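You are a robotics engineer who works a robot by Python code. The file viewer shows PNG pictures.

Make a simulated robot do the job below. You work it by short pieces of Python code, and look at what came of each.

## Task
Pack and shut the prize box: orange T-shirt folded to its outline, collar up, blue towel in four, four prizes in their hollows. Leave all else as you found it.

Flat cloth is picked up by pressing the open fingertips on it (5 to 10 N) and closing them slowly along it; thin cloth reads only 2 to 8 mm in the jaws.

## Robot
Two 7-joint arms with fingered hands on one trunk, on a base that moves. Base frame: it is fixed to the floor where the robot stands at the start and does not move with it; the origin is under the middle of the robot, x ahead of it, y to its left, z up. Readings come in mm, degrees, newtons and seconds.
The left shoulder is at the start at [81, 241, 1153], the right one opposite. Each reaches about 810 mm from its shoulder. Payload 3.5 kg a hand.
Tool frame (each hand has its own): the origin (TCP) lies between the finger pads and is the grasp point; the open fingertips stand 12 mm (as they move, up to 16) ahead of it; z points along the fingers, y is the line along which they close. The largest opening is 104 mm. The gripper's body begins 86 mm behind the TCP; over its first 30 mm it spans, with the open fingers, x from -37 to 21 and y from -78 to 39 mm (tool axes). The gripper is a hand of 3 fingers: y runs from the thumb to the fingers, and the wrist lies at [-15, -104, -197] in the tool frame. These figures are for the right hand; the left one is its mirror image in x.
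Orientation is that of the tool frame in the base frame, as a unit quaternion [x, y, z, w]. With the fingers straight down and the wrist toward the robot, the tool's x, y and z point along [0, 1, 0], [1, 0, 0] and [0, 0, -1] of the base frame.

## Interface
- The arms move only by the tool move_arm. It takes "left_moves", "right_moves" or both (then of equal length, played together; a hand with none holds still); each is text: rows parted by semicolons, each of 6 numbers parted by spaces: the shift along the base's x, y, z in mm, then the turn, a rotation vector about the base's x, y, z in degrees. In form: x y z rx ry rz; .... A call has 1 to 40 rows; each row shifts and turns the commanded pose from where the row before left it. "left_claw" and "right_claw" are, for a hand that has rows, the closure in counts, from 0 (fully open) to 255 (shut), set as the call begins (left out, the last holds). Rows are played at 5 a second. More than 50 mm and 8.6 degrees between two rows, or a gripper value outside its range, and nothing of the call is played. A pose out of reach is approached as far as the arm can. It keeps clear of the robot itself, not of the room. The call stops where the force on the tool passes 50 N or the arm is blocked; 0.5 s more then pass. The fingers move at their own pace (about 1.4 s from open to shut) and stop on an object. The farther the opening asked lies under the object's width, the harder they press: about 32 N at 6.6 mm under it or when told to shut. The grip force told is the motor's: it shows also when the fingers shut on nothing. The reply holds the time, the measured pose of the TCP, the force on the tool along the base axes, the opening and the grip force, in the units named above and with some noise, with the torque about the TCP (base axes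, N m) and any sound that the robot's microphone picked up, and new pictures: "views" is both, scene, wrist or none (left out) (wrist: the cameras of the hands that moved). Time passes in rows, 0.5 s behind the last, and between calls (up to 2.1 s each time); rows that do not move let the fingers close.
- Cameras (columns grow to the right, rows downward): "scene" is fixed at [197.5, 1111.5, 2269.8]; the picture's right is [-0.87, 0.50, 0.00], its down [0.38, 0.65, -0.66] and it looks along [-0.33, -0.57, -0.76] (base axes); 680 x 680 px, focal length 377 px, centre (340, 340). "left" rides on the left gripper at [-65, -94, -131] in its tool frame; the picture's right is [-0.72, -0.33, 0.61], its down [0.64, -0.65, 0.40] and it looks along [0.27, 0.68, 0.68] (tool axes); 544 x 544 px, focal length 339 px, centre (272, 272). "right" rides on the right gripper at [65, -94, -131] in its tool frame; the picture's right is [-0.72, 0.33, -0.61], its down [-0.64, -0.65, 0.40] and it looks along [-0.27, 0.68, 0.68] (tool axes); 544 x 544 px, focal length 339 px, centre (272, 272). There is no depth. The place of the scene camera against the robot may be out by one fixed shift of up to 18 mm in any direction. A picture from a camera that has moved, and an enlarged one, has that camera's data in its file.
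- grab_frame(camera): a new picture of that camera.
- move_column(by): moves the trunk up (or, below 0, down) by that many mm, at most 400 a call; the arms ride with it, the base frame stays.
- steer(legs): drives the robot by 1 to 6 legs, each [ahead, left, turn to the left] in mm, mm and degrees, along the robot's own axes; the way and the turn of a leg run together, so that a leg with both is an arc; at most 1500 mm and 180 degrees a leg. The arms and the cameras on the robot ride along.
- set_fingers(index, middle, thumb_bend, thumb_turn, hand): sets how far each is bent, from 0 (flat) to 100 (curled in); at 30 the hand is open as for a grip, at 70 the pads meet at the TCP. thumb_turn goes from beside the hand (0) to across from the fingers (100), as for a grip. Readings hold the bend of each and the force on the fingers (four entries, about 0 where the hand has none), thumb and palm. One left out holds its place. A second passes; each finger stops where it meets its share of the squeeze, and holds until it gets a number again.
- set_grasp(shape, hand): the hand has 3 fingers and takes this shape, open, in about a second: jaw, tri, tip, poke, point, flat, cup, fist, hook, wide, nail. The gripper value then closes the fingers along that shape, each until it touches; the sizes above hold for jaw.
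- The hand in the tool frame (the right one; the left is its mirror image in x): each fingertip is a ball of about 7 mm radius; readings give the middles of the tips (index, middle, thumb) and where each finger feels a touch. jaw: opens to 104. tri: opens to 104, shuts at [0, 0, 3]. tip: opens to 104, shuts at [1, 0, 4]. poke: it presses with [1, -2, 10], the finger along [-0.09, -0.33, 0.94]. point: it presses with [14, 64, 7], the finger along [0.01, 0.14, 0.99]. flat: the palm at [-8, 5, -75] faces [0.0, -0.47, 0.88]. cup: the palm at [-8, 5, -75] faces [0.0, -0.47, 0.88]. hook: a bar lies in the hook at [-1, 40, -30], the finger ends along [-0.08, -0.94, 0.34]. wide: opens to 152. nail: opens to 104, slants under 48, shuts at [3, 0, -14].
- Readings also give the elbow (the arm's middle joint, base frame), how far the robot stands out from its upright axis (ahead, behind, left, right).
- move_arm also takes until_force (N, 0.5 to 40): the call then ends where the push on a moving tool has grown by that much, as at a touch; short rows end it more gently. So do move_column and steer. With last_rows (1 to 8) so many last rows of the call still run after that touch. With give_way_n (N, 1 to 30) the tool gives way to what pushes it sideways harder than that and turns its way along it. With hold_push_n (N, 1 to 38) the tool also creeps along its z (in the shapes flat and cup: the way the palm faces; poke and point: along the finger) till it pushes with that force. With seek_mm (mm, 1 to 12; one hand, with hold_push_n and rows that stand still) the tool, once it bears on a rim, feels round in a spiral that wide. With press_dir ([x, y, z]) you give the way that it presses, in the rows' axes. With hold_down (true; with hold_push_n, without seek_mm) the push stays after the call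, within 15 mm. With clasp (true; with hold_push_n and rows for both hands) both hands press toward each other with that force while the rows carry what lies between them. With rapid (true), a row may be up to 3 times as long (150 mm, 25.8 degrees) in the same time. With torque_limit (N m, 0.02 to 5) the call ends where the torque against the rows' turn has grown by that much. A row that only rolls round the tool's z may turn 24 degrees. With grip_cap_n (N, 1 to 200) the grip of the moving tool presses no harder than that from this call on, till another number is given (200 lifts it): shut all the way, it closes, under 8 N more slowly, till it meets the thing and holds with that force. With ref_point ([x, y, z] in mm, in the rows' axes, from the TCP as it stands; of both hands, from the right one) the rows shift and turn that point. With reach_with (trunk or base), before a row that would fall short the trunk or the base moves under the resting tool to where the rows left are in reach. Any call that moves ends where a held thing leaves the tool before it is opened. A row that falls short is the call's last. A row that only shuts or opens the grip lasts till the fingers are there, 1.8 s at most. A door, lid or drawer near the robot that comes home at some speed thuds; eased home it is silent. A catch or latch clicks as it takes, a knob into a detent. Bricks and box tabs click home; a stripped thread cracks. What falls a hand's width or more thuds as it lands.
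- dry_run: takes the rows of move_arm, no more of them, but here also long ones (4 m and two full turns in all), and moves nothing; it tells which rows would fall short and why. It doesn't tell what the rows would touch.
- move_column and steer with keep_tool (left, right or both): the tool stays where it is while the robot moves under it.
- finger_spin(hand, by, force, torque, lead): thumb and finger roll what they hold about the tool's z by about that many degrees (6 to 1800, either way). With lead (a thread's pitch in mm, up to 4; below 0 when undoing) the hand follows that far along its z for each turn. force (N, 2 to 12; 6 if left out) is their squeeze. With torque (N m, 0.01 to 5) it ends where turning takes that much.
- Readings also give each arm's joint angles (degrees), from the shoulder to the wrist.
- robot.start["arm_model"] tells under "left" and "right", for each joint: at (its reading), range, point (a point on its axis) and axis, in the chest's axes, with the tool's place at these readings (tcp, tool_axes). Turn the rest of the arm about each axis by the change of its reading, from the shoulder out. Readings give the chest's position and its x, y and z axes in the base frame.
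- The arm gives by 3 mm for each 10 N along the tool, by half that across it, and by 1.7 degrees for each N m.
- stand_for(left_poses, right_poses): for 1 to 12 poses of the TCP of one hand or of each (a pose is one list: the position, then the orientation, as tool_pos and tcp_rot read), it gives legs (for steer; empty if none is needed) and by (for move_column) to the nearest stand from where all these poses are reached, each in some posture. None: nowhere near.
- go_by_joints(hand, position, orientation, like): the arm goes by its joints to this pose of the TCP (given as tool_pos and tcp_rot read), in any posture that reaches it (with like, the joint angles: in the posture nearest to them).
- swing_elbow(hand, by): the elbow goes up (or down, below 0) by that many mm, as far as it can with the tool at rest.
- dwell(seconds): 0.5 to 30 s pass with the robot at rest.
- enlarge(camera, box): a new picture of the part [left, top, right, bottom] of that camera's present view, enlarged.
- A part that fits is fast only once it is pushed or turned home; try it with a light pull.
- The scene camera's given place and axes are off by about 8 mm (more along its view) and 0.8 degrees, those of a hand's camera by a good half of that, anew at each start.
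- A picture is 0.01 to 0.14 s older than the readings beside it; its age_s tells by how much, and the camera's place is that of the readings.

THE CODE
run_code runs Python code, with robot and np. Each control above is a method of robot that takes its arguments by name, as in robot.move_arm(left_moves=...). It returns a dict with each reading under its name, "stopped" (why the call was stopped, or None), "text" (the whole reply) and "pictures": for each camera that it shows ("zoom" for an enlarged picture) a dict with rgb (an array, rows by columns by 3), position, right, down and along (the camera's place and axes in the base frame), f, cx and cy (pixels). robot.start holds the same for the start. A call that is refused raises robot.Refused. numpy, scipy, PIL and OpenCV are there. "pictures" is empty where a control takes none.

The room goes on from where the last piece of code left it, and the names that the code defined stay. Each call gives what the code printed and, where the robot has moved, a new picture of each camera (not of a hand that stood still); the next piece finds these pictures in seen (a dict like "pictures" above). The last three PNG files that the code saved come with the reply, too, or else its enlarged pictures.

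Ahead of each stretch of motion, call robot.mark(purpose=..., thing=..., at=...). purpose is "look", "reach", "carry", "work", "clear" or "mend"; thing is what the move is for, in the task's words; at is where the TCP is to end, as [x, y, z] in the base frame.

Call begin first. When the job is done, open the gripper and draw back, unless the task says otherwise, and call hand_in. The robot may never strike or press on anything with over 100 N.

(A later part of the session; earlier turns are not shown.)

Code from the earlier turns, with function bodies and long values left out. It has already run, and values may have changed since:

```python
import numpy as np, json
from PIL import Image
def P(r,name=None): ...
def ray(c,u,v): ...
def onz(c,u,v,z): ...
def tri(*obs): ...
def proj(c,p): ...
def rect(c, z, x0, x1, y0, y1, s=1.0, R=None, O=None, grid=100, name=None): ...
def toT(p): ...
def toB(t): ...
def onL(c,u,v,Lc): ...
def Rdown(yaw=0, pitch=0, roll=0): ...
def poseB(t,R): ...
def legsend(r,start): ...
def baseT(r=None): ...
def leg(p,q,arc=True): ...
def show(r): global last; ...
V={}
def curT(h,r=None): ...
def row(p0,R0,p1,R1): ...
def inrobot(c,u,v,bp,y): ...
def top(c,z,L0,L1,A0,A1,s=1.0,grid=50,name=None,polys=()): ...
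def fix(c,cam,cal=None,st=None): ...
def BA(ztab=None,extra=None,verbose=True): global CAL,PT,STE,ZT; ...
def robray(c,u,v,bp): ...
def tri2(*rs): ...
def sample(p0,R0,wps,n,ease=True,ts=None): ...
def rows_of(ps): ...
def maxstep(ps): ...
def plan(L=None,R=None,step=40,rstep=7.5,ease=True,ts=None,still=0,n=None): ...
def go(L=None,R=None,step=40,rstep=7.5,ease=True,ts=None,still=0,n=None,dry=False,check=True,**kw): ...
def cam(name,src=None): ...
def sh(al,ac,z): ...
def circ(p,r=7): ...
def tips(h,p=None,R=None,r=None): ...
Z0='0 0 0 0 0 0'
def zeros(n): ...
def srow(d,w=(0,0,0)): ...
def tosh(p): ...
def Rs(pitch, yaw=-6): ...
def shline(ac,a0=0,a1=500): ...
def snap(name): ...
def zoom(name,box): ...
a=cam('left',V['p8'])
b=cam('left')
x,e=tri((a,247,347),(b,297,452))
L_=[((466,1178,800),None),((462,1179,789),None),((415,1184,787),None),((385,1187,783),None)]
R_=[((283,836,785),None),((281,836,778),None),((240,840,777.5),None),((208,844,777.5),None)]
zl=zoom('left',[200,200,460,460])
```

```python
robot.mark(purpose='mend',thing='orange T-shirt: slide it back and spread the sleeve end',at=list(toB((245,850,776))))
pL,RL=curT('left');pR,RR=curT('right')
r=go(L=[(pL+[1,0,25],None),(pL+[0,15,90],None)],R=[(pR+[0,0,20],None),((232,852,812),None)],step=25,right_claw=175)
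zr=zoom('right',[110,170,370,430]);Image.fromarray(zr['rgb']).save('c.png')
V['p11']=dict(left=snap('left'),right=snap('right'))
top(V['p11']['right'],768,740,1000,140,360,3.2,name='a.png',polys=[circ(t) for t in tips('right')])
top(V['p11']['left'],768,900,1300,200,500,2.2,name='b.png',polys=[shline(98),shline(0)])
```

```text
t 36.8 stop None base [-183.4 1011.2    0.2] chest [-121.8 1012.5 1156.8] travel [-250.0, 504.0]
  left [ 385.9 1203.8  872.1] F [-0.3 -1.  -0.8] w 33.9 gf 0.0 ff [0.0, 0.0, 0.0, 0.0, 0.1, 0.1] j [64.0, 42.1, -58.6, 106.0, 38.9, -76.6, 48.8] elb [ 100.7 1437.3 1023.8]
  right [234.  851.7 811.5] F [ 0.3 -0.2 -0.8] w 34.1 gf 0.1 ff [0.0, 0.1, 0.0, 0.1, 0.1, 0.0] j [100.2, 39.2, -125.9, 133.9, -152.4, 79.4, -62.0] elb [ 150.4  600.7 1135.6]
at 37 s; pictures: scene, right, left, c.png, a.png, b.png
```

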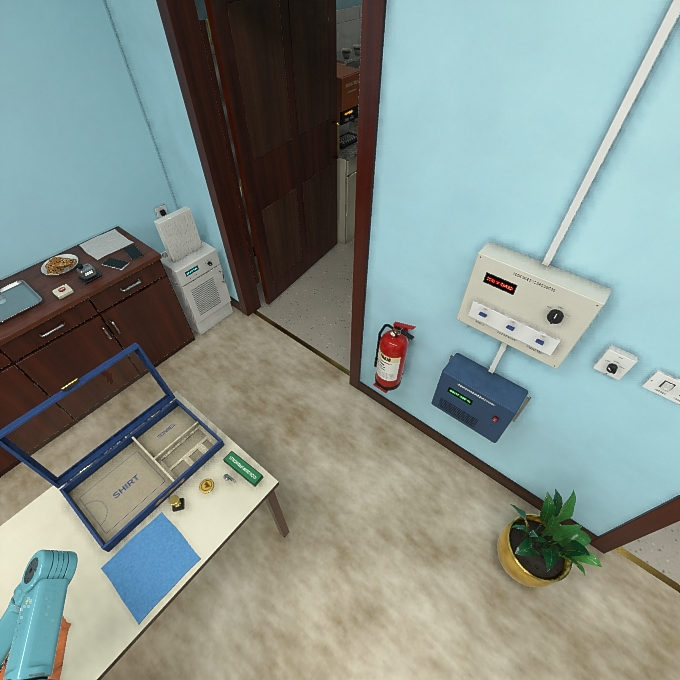

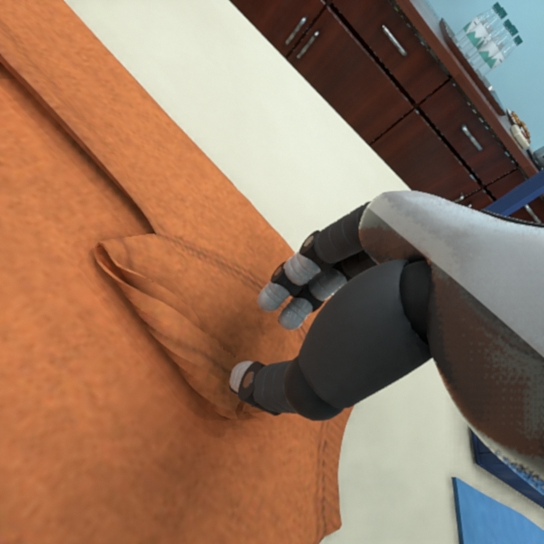

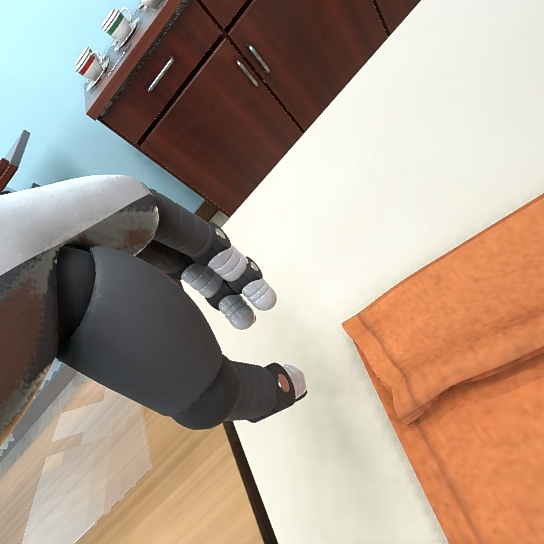

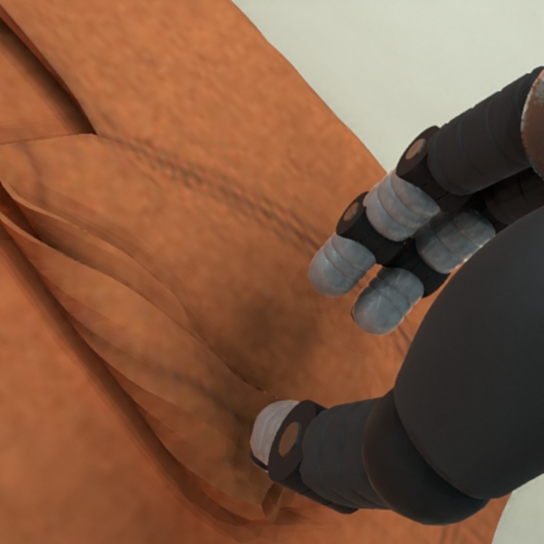

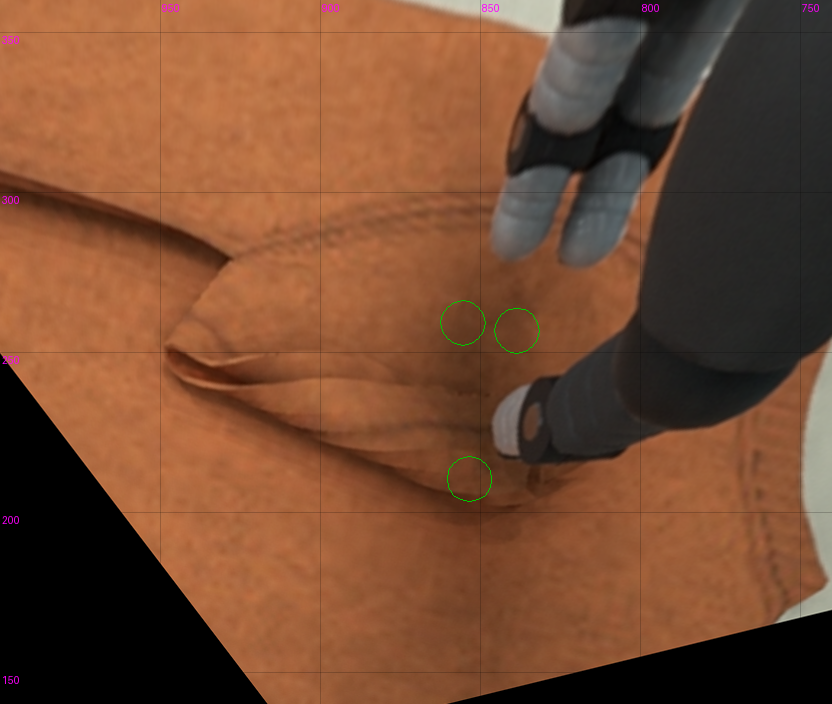

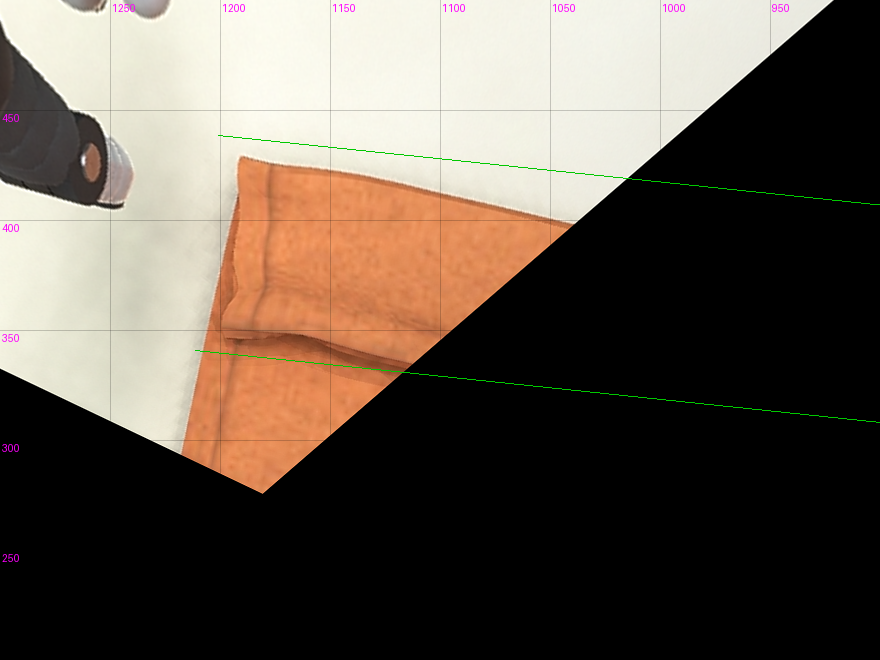

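```python
r=go(R=[((250,844,800),Rs(0,-11)),((252,843,780),Rs(0,-13))],step=15)
r=robot.move_arm(right_moves=zeros(4),hold_push_n=4);show(r)
d=np.array([np.cos(np.radians(13)),-np.sin(np.radians(13)),0])*7
r=robot.move_arm(right_moves=';'.join([srow(d)]*5+[Z0]),hold_push_n=4,right_claw=0);show(r)
print(r['right_fingertips'])
V['p12']=dict(right=snap('right'))
top(V['p12']['right'],766,700,1050,160,460,2.5,name='a.png',polys=[circ(t) for t in tips('right')]+[shline(98),shline(0)])
```

```text
t 38.1 stop None base [-183.4 1011.2    0.3] chest [-121.6 1012.7 1156.4] travel [-250.0, 504.0]
  left [ 385.9 1203.9  871.9] F [-0.  -0.3  0. ] w 33.9 gf 0.0 ff [0.0, 0.1, 0.1, 0.1, 0.1, 0.0] j [64.0, 42.1, -58.6, 106.1, 38.9, -76.7, 48.8] elb [ 102.9 1437.2 1024.9]
  right [251.4 844.1 781.5] F [ 0.1  0.2 -0.2] w 34.1 gf 0.0 ff [0.0, 0.1, 0.0, 0.0, 0.1, 0.0] j [96.5, 36.6, -126.2, 126.6, -152.0, 79.3, -57.4] elb [ 153.1  611.3 1122.9]
t 39.3 stop None base [-183.4 1011.2    0.2] chest [-122.  1012.7 1156.5] travel [-250.0, 504.0]
  left [ 385.7 1204.   872.2] F [-0.1  0.5  0.3] w 33.9 gf 0.0 ff [0.1, 0.0, 0.0, 0.1, 0.1, 0.1] j [64.0, 42.1, -58.6, 106.1, 38.9, -76.7, 48.8] elb [ 102.9 1437.2 1024.9]
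  right [252.2 843.6 777.4] F [ 0.2 -1.9  2.5] w 31.6 gf 0.0 ff [0.0, 0.0, 0.1, 0.0, 0.0, 0.1] j [95.9, 36.4, -126.3, 125.8, -152.7, 78.9, -57.4] elb [ 155.4  609.8 1116.8]
t 41.0 stop None base [-183.4 1011.2    0.3] chest [-121.9 1012.7 1156.5] travel [-250.0, 504.0]
  left [ 385.8 1203.9  872.1] F [ 0.2  0.2 -0.2] w 33.9 gf 0.0 ff [0.0, 0.1, 0.0, 0.0, 0.0, 0.0] j [64.0, 42.1, -58.6, 106.1, 38.9, -76.7, 48.8] elb [ 102.9 1437.2 1024.9]
  right [286.  835.8 773.5] F [ 1.6 -0.2  3.4] w 99.2 gf 0.0 ff [0.0, 0.0, 0.1, 0.0, 0.0, 0.0] j [96.6, 36.7, -125.7, 119.4, -151.2, 73.2, -61.5] elb [ 154.2  610.7 1122.3]
[[6.1, 58.5, 2.6], [-10.7, 60.2, 3.9], [0.6, -59.8, 0.8]]
at 41 s; pictures: scene, right, a.png
```

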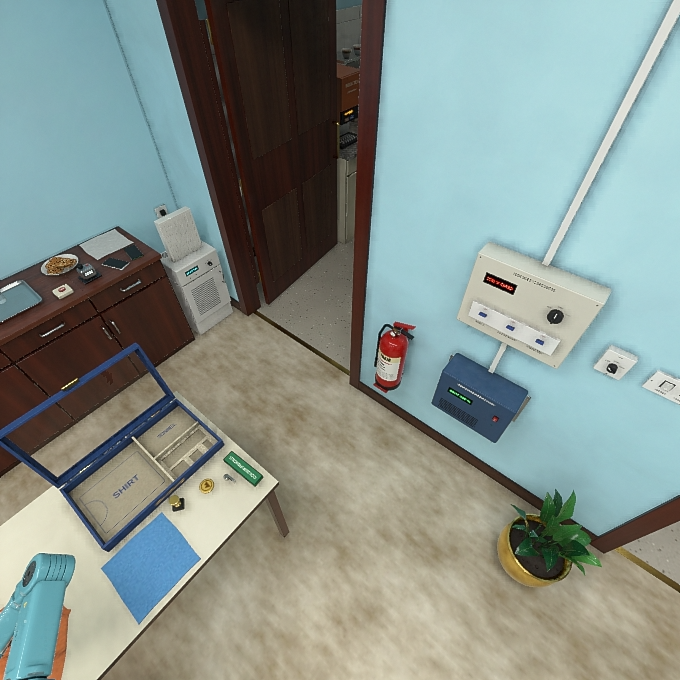

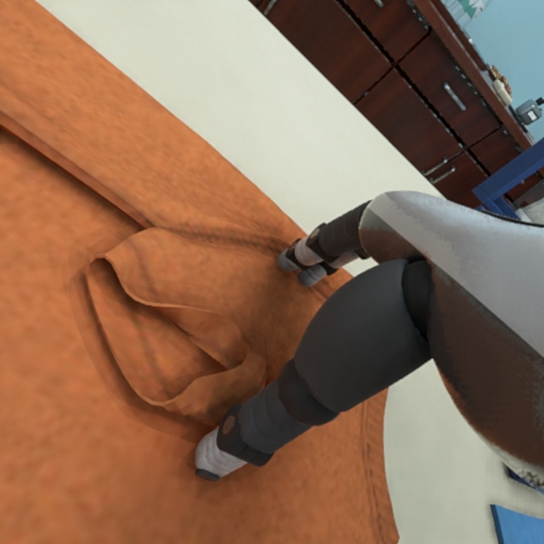

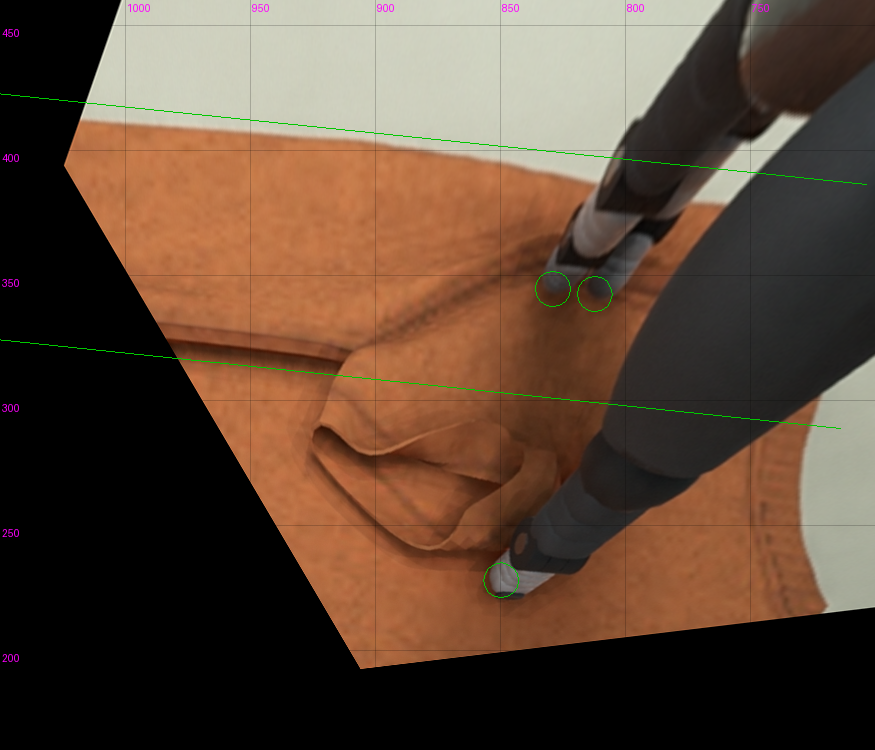

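```python
pR,RR=curT('right')
r=go(R=[(pR+[0,0,25],None),((272,815,862),Rs(0,-8))],step=25)
zr=zoom('right',[60,260,340,540]);Image.fromarray(zr['rgb']).save('c.png')
V['p13']=dict(right=snap('right'))
top(V['p13']['right'],766,700,1050,130,460,2.5,name='a.png',polys=[shline(98),shline(0)])
```

```text
t 42.6 stop None base [-183.4 1011.2    0.3] chest [-121.6 1012.7 1156.4] travel [-250.0, 504.0]
  left [ 385.8 1204.1  871.9] F [0.3 0.3 0.2] w 33.9 gf 0.0 ff [0.0, 0.1, 0.1, 0.0, 0.0, 0.0] j [64.0, 42.1, -58.6, 106.1, 38.9, -76.7, 48.8] elb [ 102.9 1437.2 1024.9]
  right [271.8 814.1 861.5] F [ 0.   0.1 -0.1] w 99.2 gf 0.1 ff [0.1, 0.0, 0.0, 0.1, 0.0, 0.0] j [110.0, 47.9, -123.4, 132.5, -141.3, 73.5, -72.8] elb [ 119.2  563.3 1173. ]
at 43 s; pictures: scene, right, c.png, a.png
```

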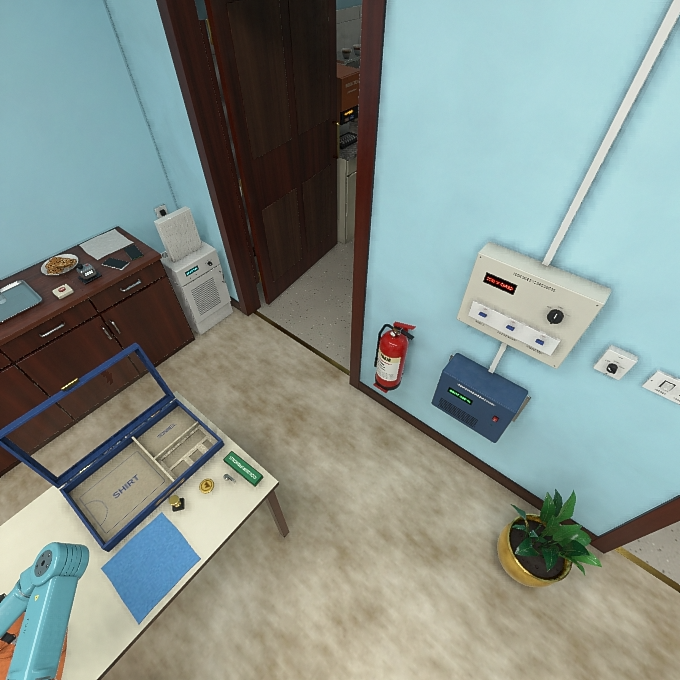

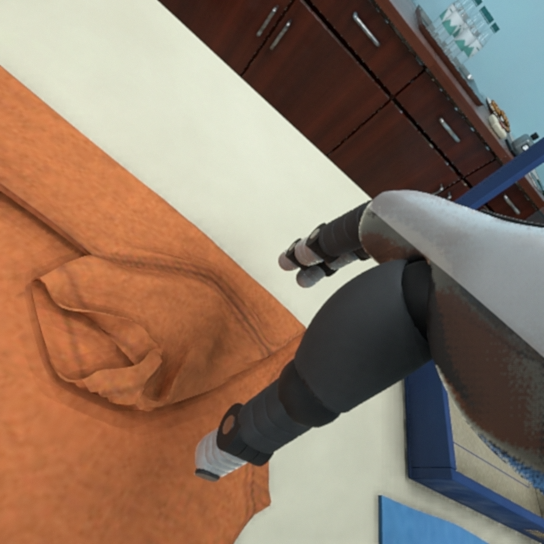

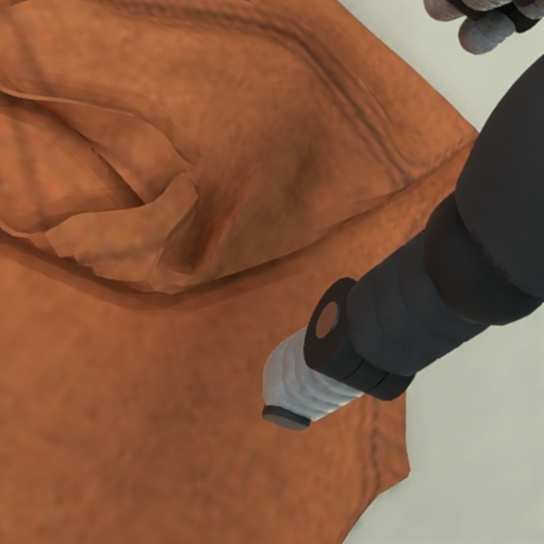

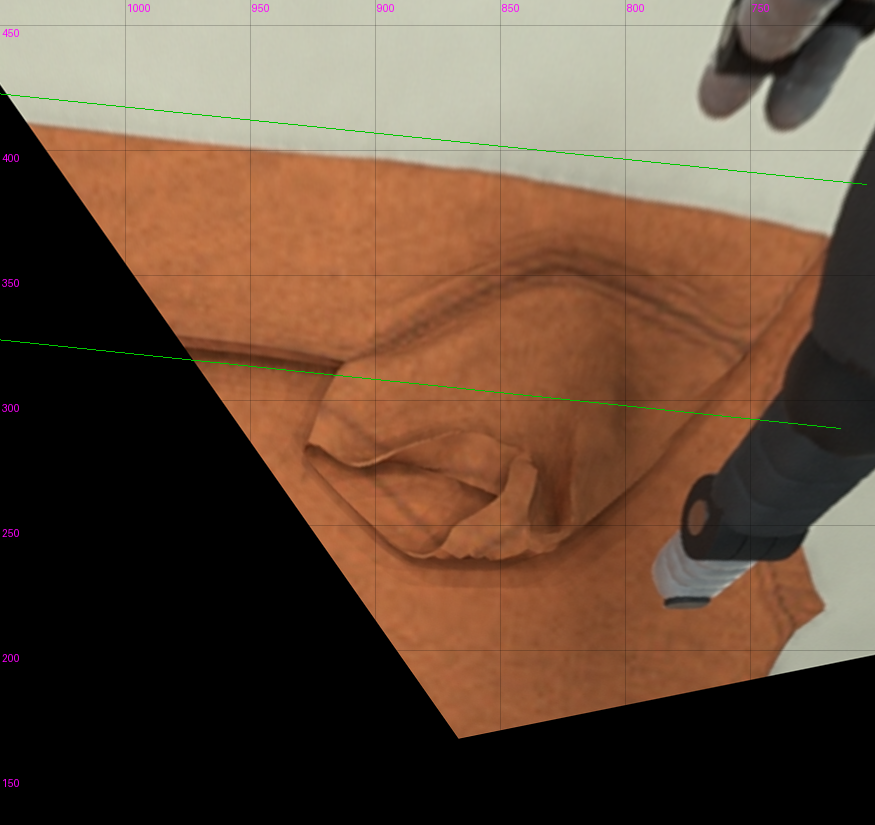

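```python
a=V['p12']['right'];b=V['p13']['right']
for n,p,q in [('peak',(258,354),(159,349)),('tip',(168,405),(82,380)),('lowc',(91,262),(34,282)),('pit',(147,228),(87,254)),('inner',(230,366),(131,364)),('rim',(150,305),(72,310))]:
    x,e=tri((a,*p),(b,*q));print(n,toT(x),e)
zr=zoom('right',[20,265,200,445]);Image.fromarray(zr['rgb']).save('c.png')
```

```text
peak [271.1 845.2 784.4] [0.1 0.1]
tip [239.5 874.5 773.1] [0.5 0.5]
lowc [268.6 924.2 794.6] [0.9 0.9]
pit [307.  913.3 778. ] [0.2 0.2]
inner [258.1 856.8 783.3] [2.5 2.5]
rim [264.8 900.5 793.2] [0.3 0.3]
at 43 s; pictures: c.png
```

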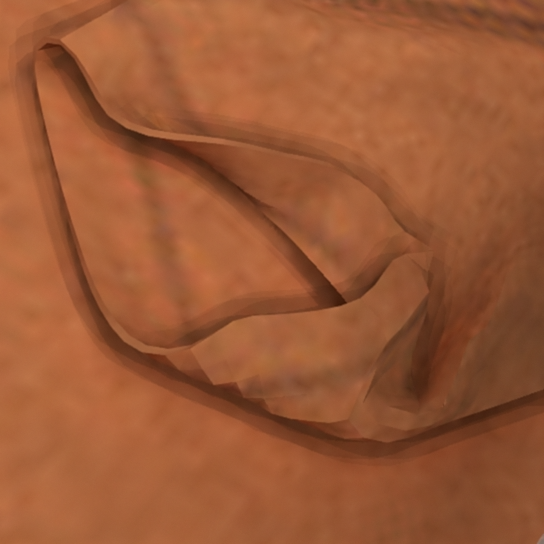

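```python
robot.mark(purpose='mend',thing='orange T-shirt: brush the sleeve tip flat',at=list(toB((200,846,784))))
r=go(R=[((292,838,815),Rs(0,-8)),((296,844,787),Rs(0,-8))],step=16,right_claw=240)
r=go(R=[((255,847,785.5),None),((215,848,783),None),((196,848,786),None),((192,846,805),None)],step=14)
zr=zoom('right',[60,160,340,440]);Image.fromarray(zr['rgb']).save('c.png')
V['p14']=dict(right=snap('right'))
top(V['p14']['right'],768,700,1050,130,460,2.5,name='a.png',polys=[shline(98),shline(0)])
```

```text
t 44.4 stop None base [-183.4 1011.2    0.2] chest [-120.5 1012.9 1154. ] travel [-250.0, 504.0]
  left [ 385.7 1203.9  872.2] F [-0.3  0.9  0.1] w 33.9 gf 0.0 ff [0.0, 0.1, 0.0, 0.0, 0.0, 0.0] j [64.2, 42.2, -58.5, 106.4, 39.1, -76.9, 48.8] elb [ 104.4 1437.8 1022.1]
  right [295.8 844.4 786.6] F [-0.1 -0.6  0.4] w 13.0 gf 0.1 ff [0.1, 0.1, 0.1, 0.0, 0.0, 0.0] j [99.0, 37.0, -124.9, 119.2, -149.4, 69.8, -66.3] elb [ 156.9  606.7 1131.1]
t 47.3 stop None base [-183.4 1011.2    0.3] chest [-120.8 1011.6 1154.3] travel [-250.0, 504.0]
  left [ 385.7 1203.9  872.3] F [ 0.4 -0.8  0.6] w 33.9 gf 0.0 ff [0.1, 0.1, 0.0, 0.1, 0.0, 0.1] j [64.1, 42.2, -58.5, 106.3, 39.0, -76.8, 48.8] elb [  98.9 1437.4 1023. ]
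  right [191.6 845.9 804.6] F [-0.2 -0.2  0. ] w 6.5 gf 0.1 ff [0.1, 0.0, 0.1, 0.0, 0.0, 0.1] j [96.5, 39.2, -127.3, 140.6, -156.3, 87.8, -55.5] elb [ 146.3  596.6 1121.8]
at 47 s; pictures: scene, right, c.png, a.png
```

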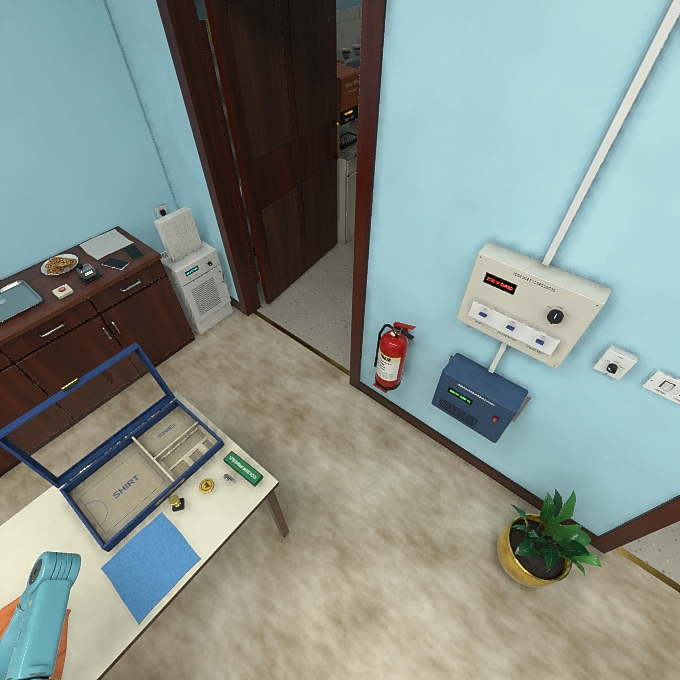

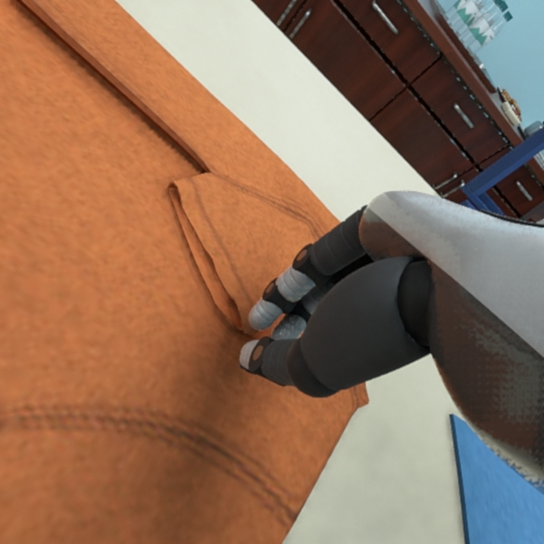

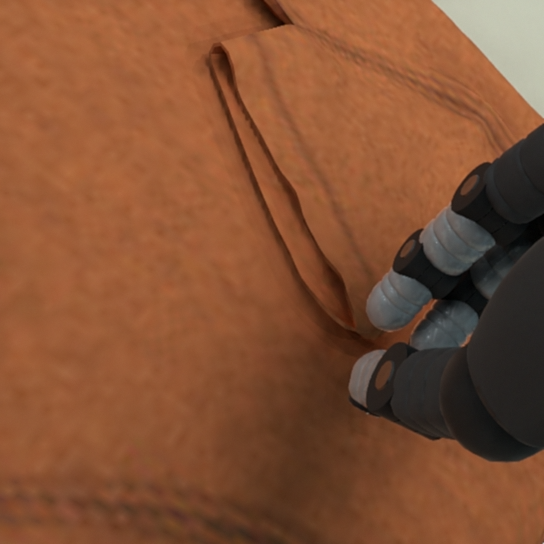

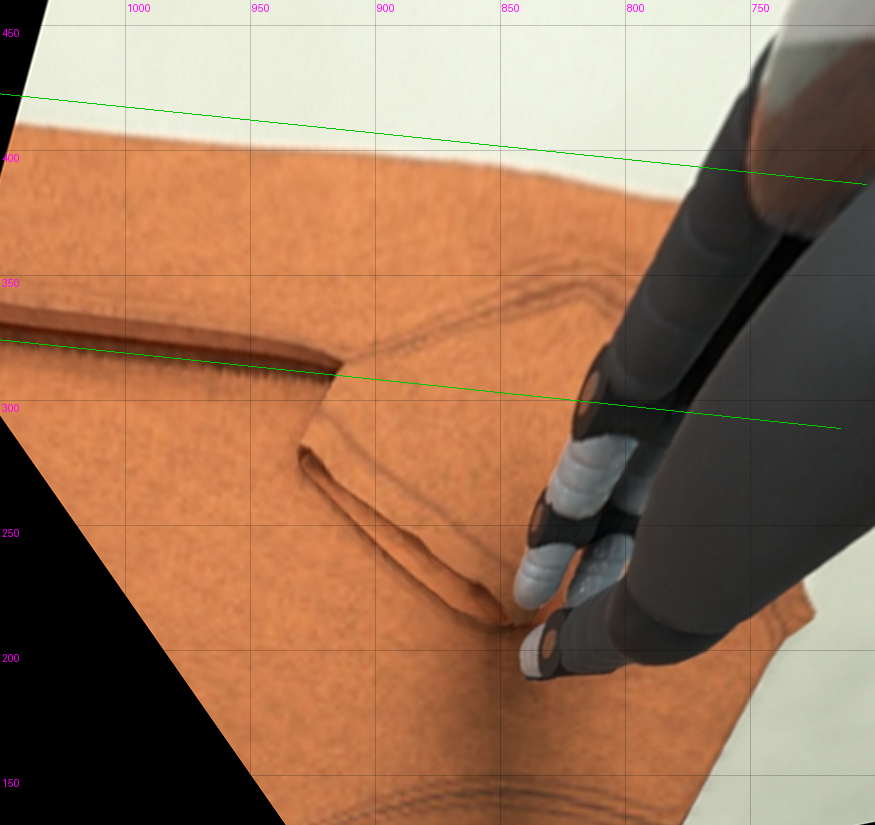

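```python
robot.mark(purpose='reach',thing='orange T-shirt, near sleeve and near hem corner',at=list(toB((35,865,773))))
r=robot.steer(legs=[leg(baseT(),np.array([-353,1030,0.]))]);show(r)
V['p15']=dict(right=snap('right'),left=snap('left'))
top(V['p15']['right'],764,700,1050,-60,300,2.3,name='a.png',polys=[shline(98),shline(0),shline(-98)])
top(V['p15']['left'],764,950,1300,100,460,2.3,name='b.png',polys=[shline(98),shline(0),shline(-98)])
```

```text
t 49.0 stop None base [-350.4 1032.3   -0.1] chest [-291.9 1030.6 1154.8] travel [-249.0, 505.0]
  left [ 216.3 1221.4  872.6] F [-0.6 -0.1  0.2] w 33.9 gf 0.0 ff [0.0, 0.0, 0.0, 0.0, 0.1, 0.0] j [64.1, 42.2, -58.5, 106.3, 39.0, -76.9, 48.8] elb [ -64.4 1457.3 1025.1]
  right [ 21.3 864.6 805. ] F [-0.9  0.4 -0.8] w 6.5 gf 0.1 ff [0.0, 0.1, 0.1, 0.0, 0.0, 0.0] j [96.5, 39.2, -127.4, 140.6, -156.3, 87.7, -55.6] elb [ -22.9  615.1 1122.2]
at 49 s; pictures: scene, right, left, a.png, b.png
```

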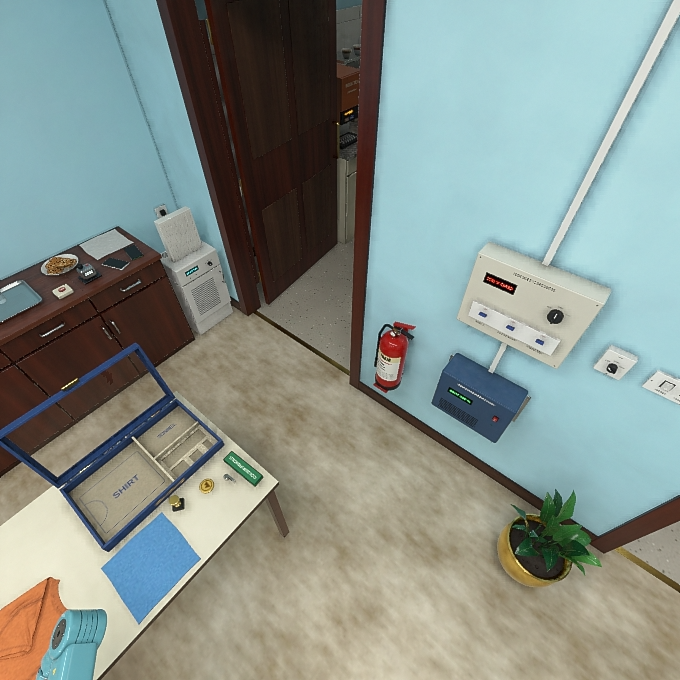

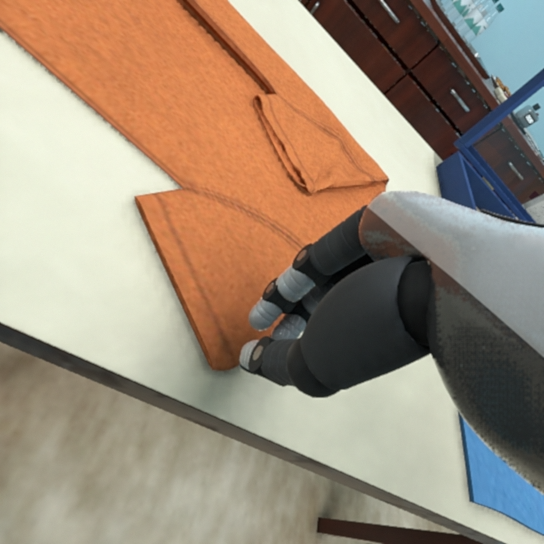

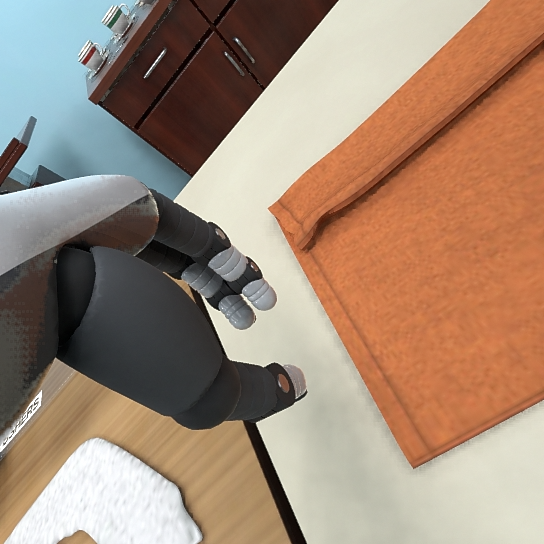

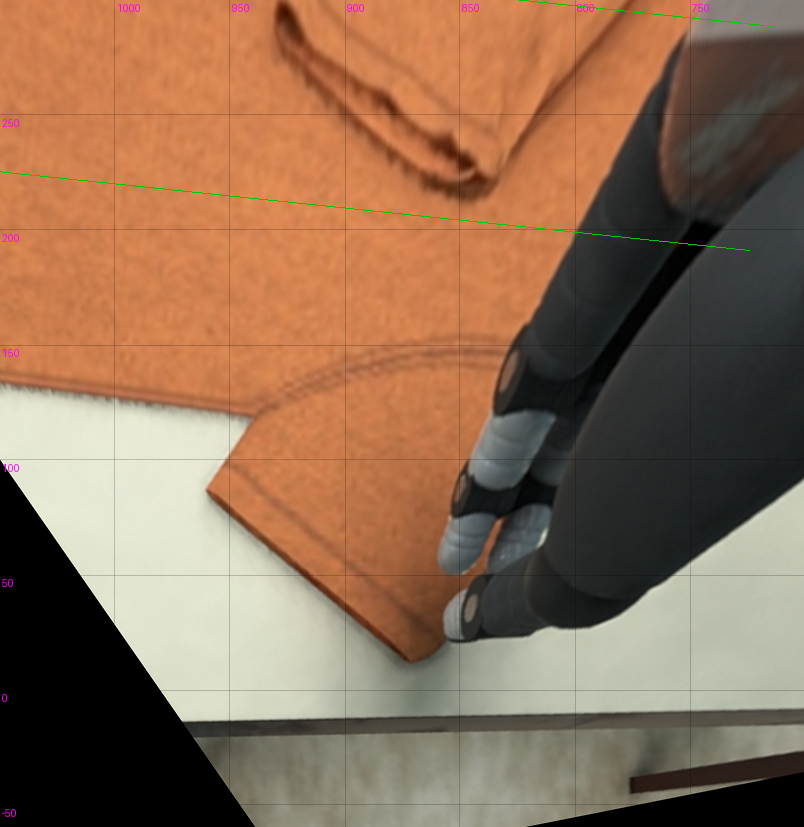

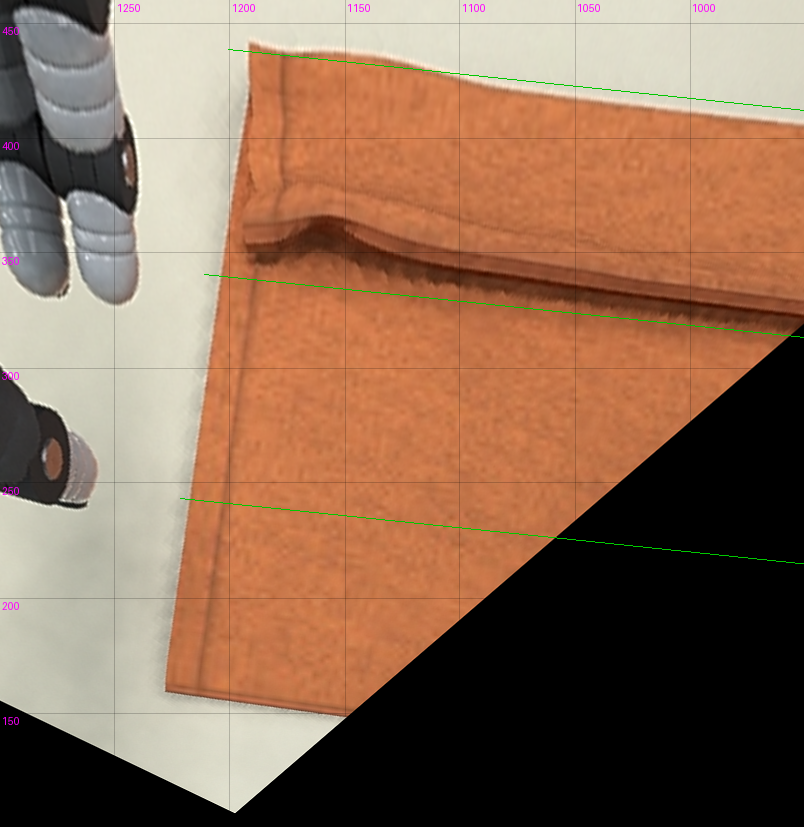

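```python
C0=np.array([272,710.5]);ang=8.0;su=np.array([np.sin(np.radians(ang)),np.cos(np.radians(ang))]);sv=np.array([su[1],-su[0]])
Y=-ang
r=go(L=[(sh(476,-156,805),Rs(0,Y)),(sh(476,-158,781),Rs(0,Y))],R=[(sh(123,-252,795),Rs(0,Y)),(sh(123,-251,781),Rs(0,Y))],step=20,left_claw=187,right_claw=187,still=1)
top(snap('right'),764,800,950,-20,130,4,name='a.png',polys=[circ(t) for t in tips('right')])
top(snap('left'),764,1130,1280,110,260,4,name='b.png',polys=[circ(t) for t in tips('left')])
```

```text
t 50.8 stop None base [-353.7 1030.8   -0.1] chest [-292.  1030.5 1154.7] travel [-249.0, 505.0]
  left [ 182.5 1203.8  782.9] F [ 0.   0.  -0.2] w 28.7 gf 0.0 ff [0.1, 0.1, 0.0, 0.1, 0.1, 0.0] j [52.9, 41.4, -62.7, 106.7, 27.3, -68.5, 53.2] elb [ -95.7 1453.4  983.9]
  right [ 40.4 867.5 781.8] F [ 0.2 -0.2  0. ] w 26.9 gf 0.1 ff [0.0, 0.0, 0.0, 0.1, 0.0, 0.0] j [94.3, 37.9, -127.7, 134.0, -158.1, 83.0, -57.0] elb [ -23.8  623.9 1110.9]
at 51 s; pictures: scene, right, left, a.png, b.png
```

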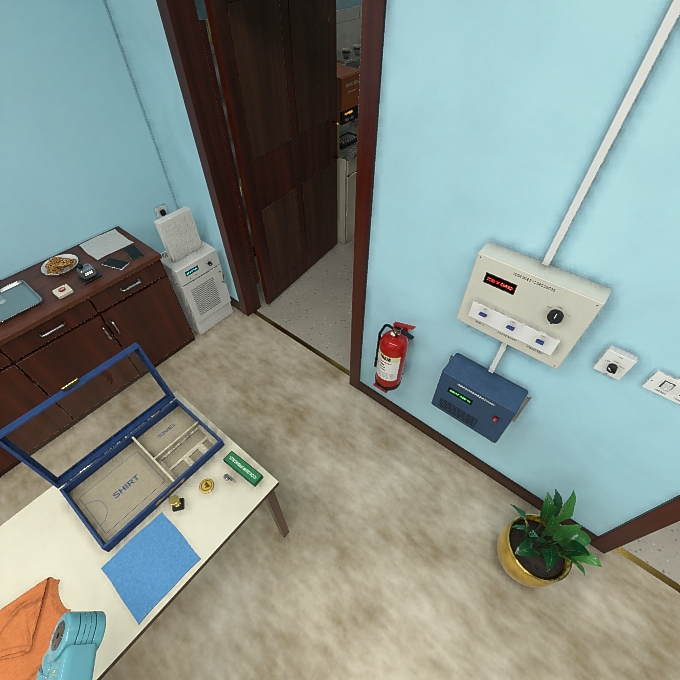

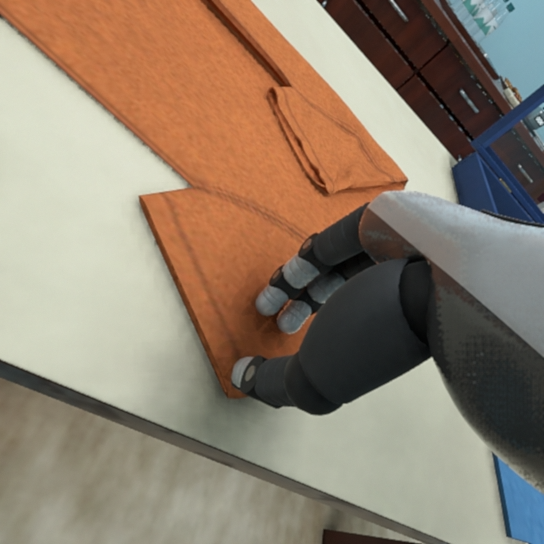

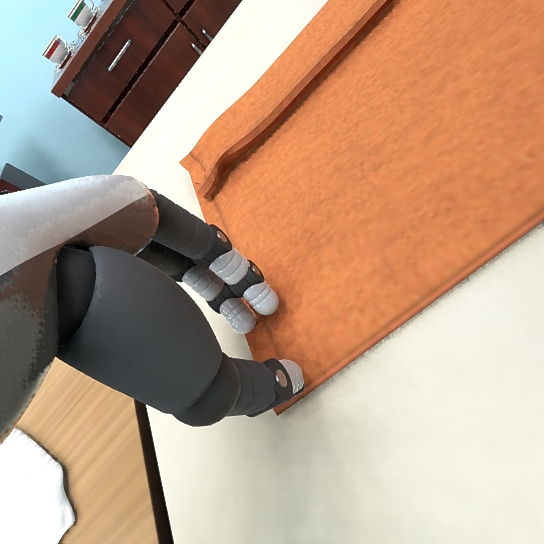

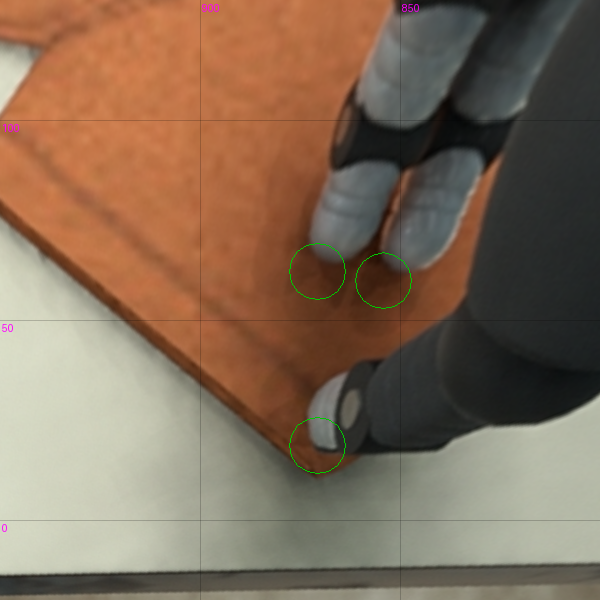

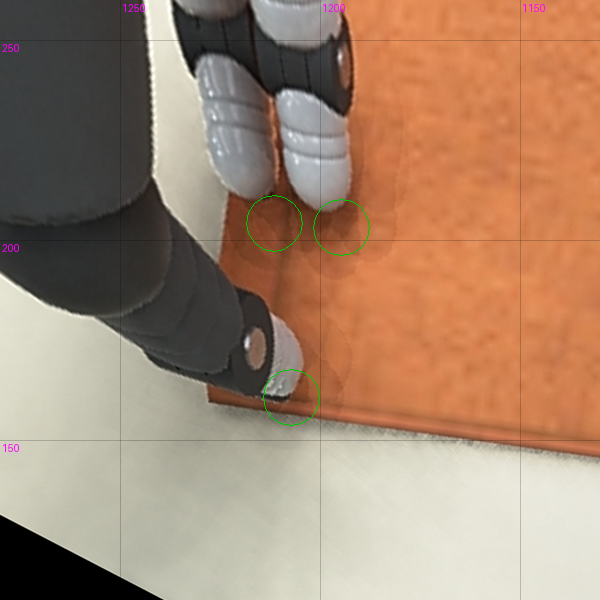

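```python
r=robot.move_arm(left_moves=zeros(5),right_moves=zeros(5),hold_push_n=7);show(r)
m=';'.join([srow(np.r_[sv*3.3,0])]*3+[Z0]*3)
r=robot.move_arm(left_moves=m,right_moves=m,hold_push_n=7,left_claw=255,right_claw=255,grip_cap_n=7.5);show(r)
print(r['left_fingertips'],r['right_fingertips'])
Image.fromarray(zoom('right',[150,230,370,450])['rgb']).save('a.png');Image.fromarray(zoom('left',[190,250,410,470])['rgb']).save('b.png')
```

```text
t 52.4 stop None base [-353.7 1030.8   -0.1] chest [-292.6 1030.7 1156.7] travel [-249.0, 505.0]
  left [ 182.9 1203.6  772.5] F [0.3 1.3 8.2] w 28.0 gf 0.1 ff [0.1, 0.1, 0.0, 0.0, 0.1, 0.1] j [51.8, 40.9, -62.9, 105.3, 25.7, -66.8, 53.3] elb [ -96.6 1451.8  979.2]
  right [ 40.  867.3 772.4] F [ 0.3 -0.4  9.8] w 27.7 gf 0.0 ff [0.1, 0.1, 0.0, 0.0, 0.0, 0.0] j [93.1, 37.5, -128.1, 132.7, -159.2, 82.4, -56.7] elb [ -23.   621.  1103.5]
t 54.1 stop None base [-353.7 1030.8   -0.1] chest [-292.3 1030.8 1156.5] travel [-249.0, 505.0]
  left [ 191.9 1201.9  773.1] F [ 0.7 -0.4  7.1] w 0.0 gf 7.0 ff [0.0, 0.1, 0.1, 0.0, 0.0, 0.1] j [52.9, 39.7, -62.8, 103.1, 26.6, -66.4, 52.1] elb [ -90.2 1445.5  979.5]
  right [ 50.  866.9 774.7] F [-0.7  0.7  6. ] w 0.0 gf 7.6 ff [0.0, 0.0, 0.0, 0.0, 0.0, 0.0] j [93.9, 37.9, -127.7, 131.3, -158.4, 80.6, -57.9] elb [ -24.3  623.6 1105.3]
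[[-7.2, 5.5, 5.6], [10.8, 5.2, 3.8], [0.2, -9.4, 4.6]] [[7.1, 4.2, 3.9], [-11.1, 3.2, 3.6], [0.5, -9.3, 3.9]]
at 54 s; pictures: scene, right, left, a.png, b.png
```

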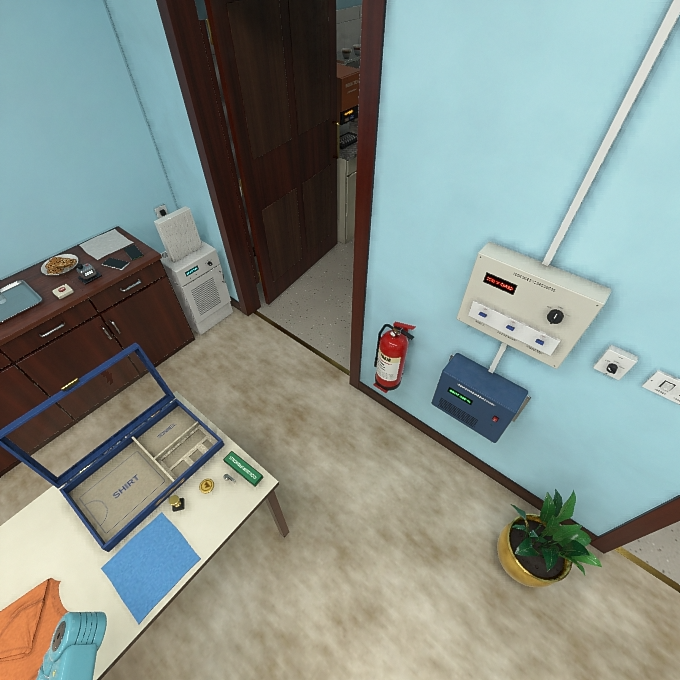

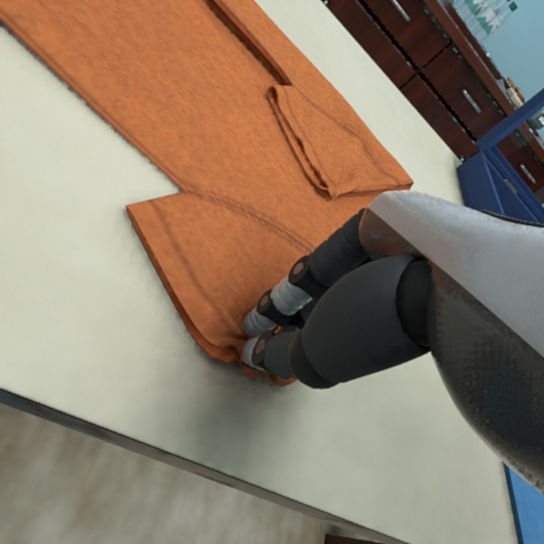

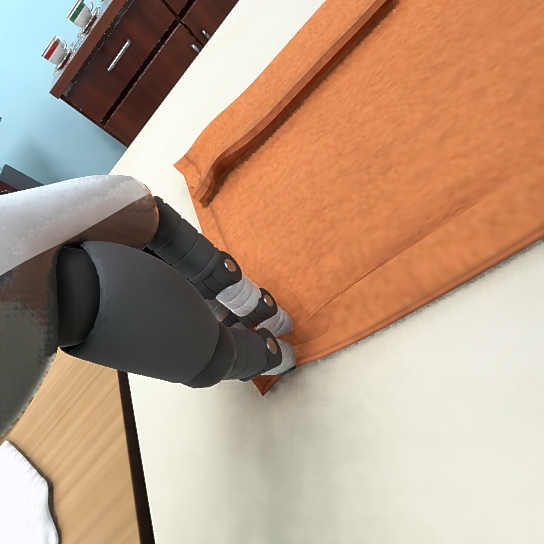

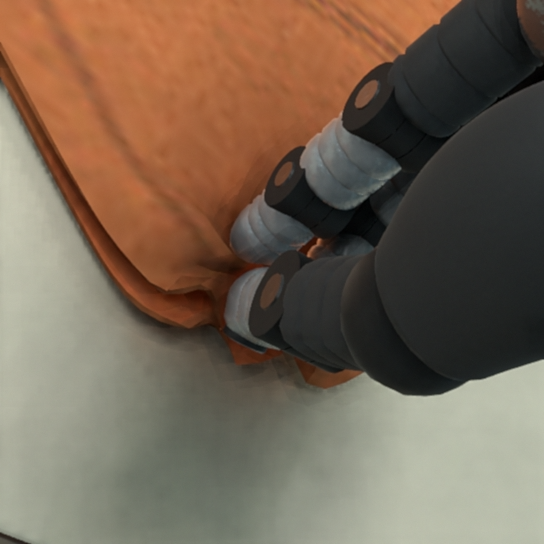

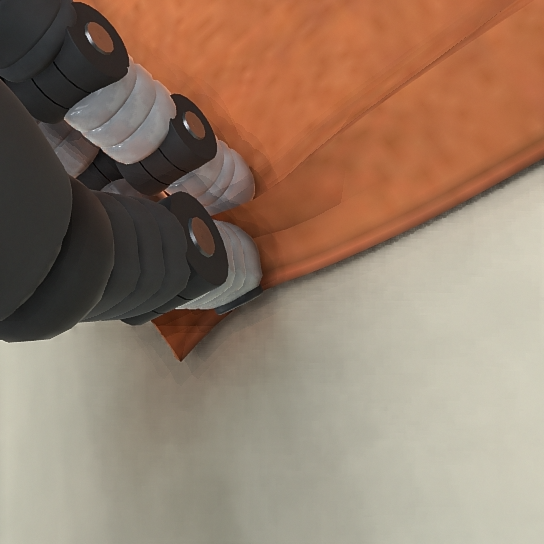

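```python
aR=tosh(curT('right')[0]);aL=tosh(curT('left')[0]);print(aR,aL)
robot.mark(purpose='work',thing='orange T-shirt: fold the near side in',at=list(toB(sh(aR[0],46,797))))
R_=[(sh(aR[0],-228,812),Rs(-1,Y)),(sh(aR[0]-1,-180,870),Rs(-4,Y)),(sh(aR[0]-2,-100,900),Rs(-8,Y))]
L_=[(sh(aL[0],-144,788),Rs(-1,Y)),(sh(aL[0]+1,-127,810),Rs(-5,Y)),(sh(aL[0]+2,-97,822),Rs(-10,Y))]
r=go(L=L_,R=R_,step=18,grip_cap_n=16,left_claw=255,right_claw=255,ts=np.array([0,.22,.6,1]))
```

```text
[ 124.  -241.6] [ 475.5 -147.7]
t 57.9 stop None base [-353.7 1030.8   -0.1] chest [-290.2 1032.8 1154.3] travel [-249.0, 505.0]
  left [ 241.3 1197.6  819.5] F [ 0.3  0.1 -0.7] w 0.0 gf 15.9 ff [0.1, 0.1, 0.1, 0.0, 0.1, 0.0] j [66.0, 30.4, -60.3, 85.5, 43.7, -76.2, 38.6] elb [ -35.1 1399.7 1012.9]
  right [190.  845.2 896.3] F [-0.3 -0.4  0.2] w 0.0 gf 16.1 ff [0.0, 0.1, 0.0, 0.1, 0.0, 0.1] j [113.8, 40.0, -116.5, 107.7, -115.9, 64.4, -95.6] elb [ -26.   619.1 1200.4]
at 58 s; pictures: scene, right, left
```

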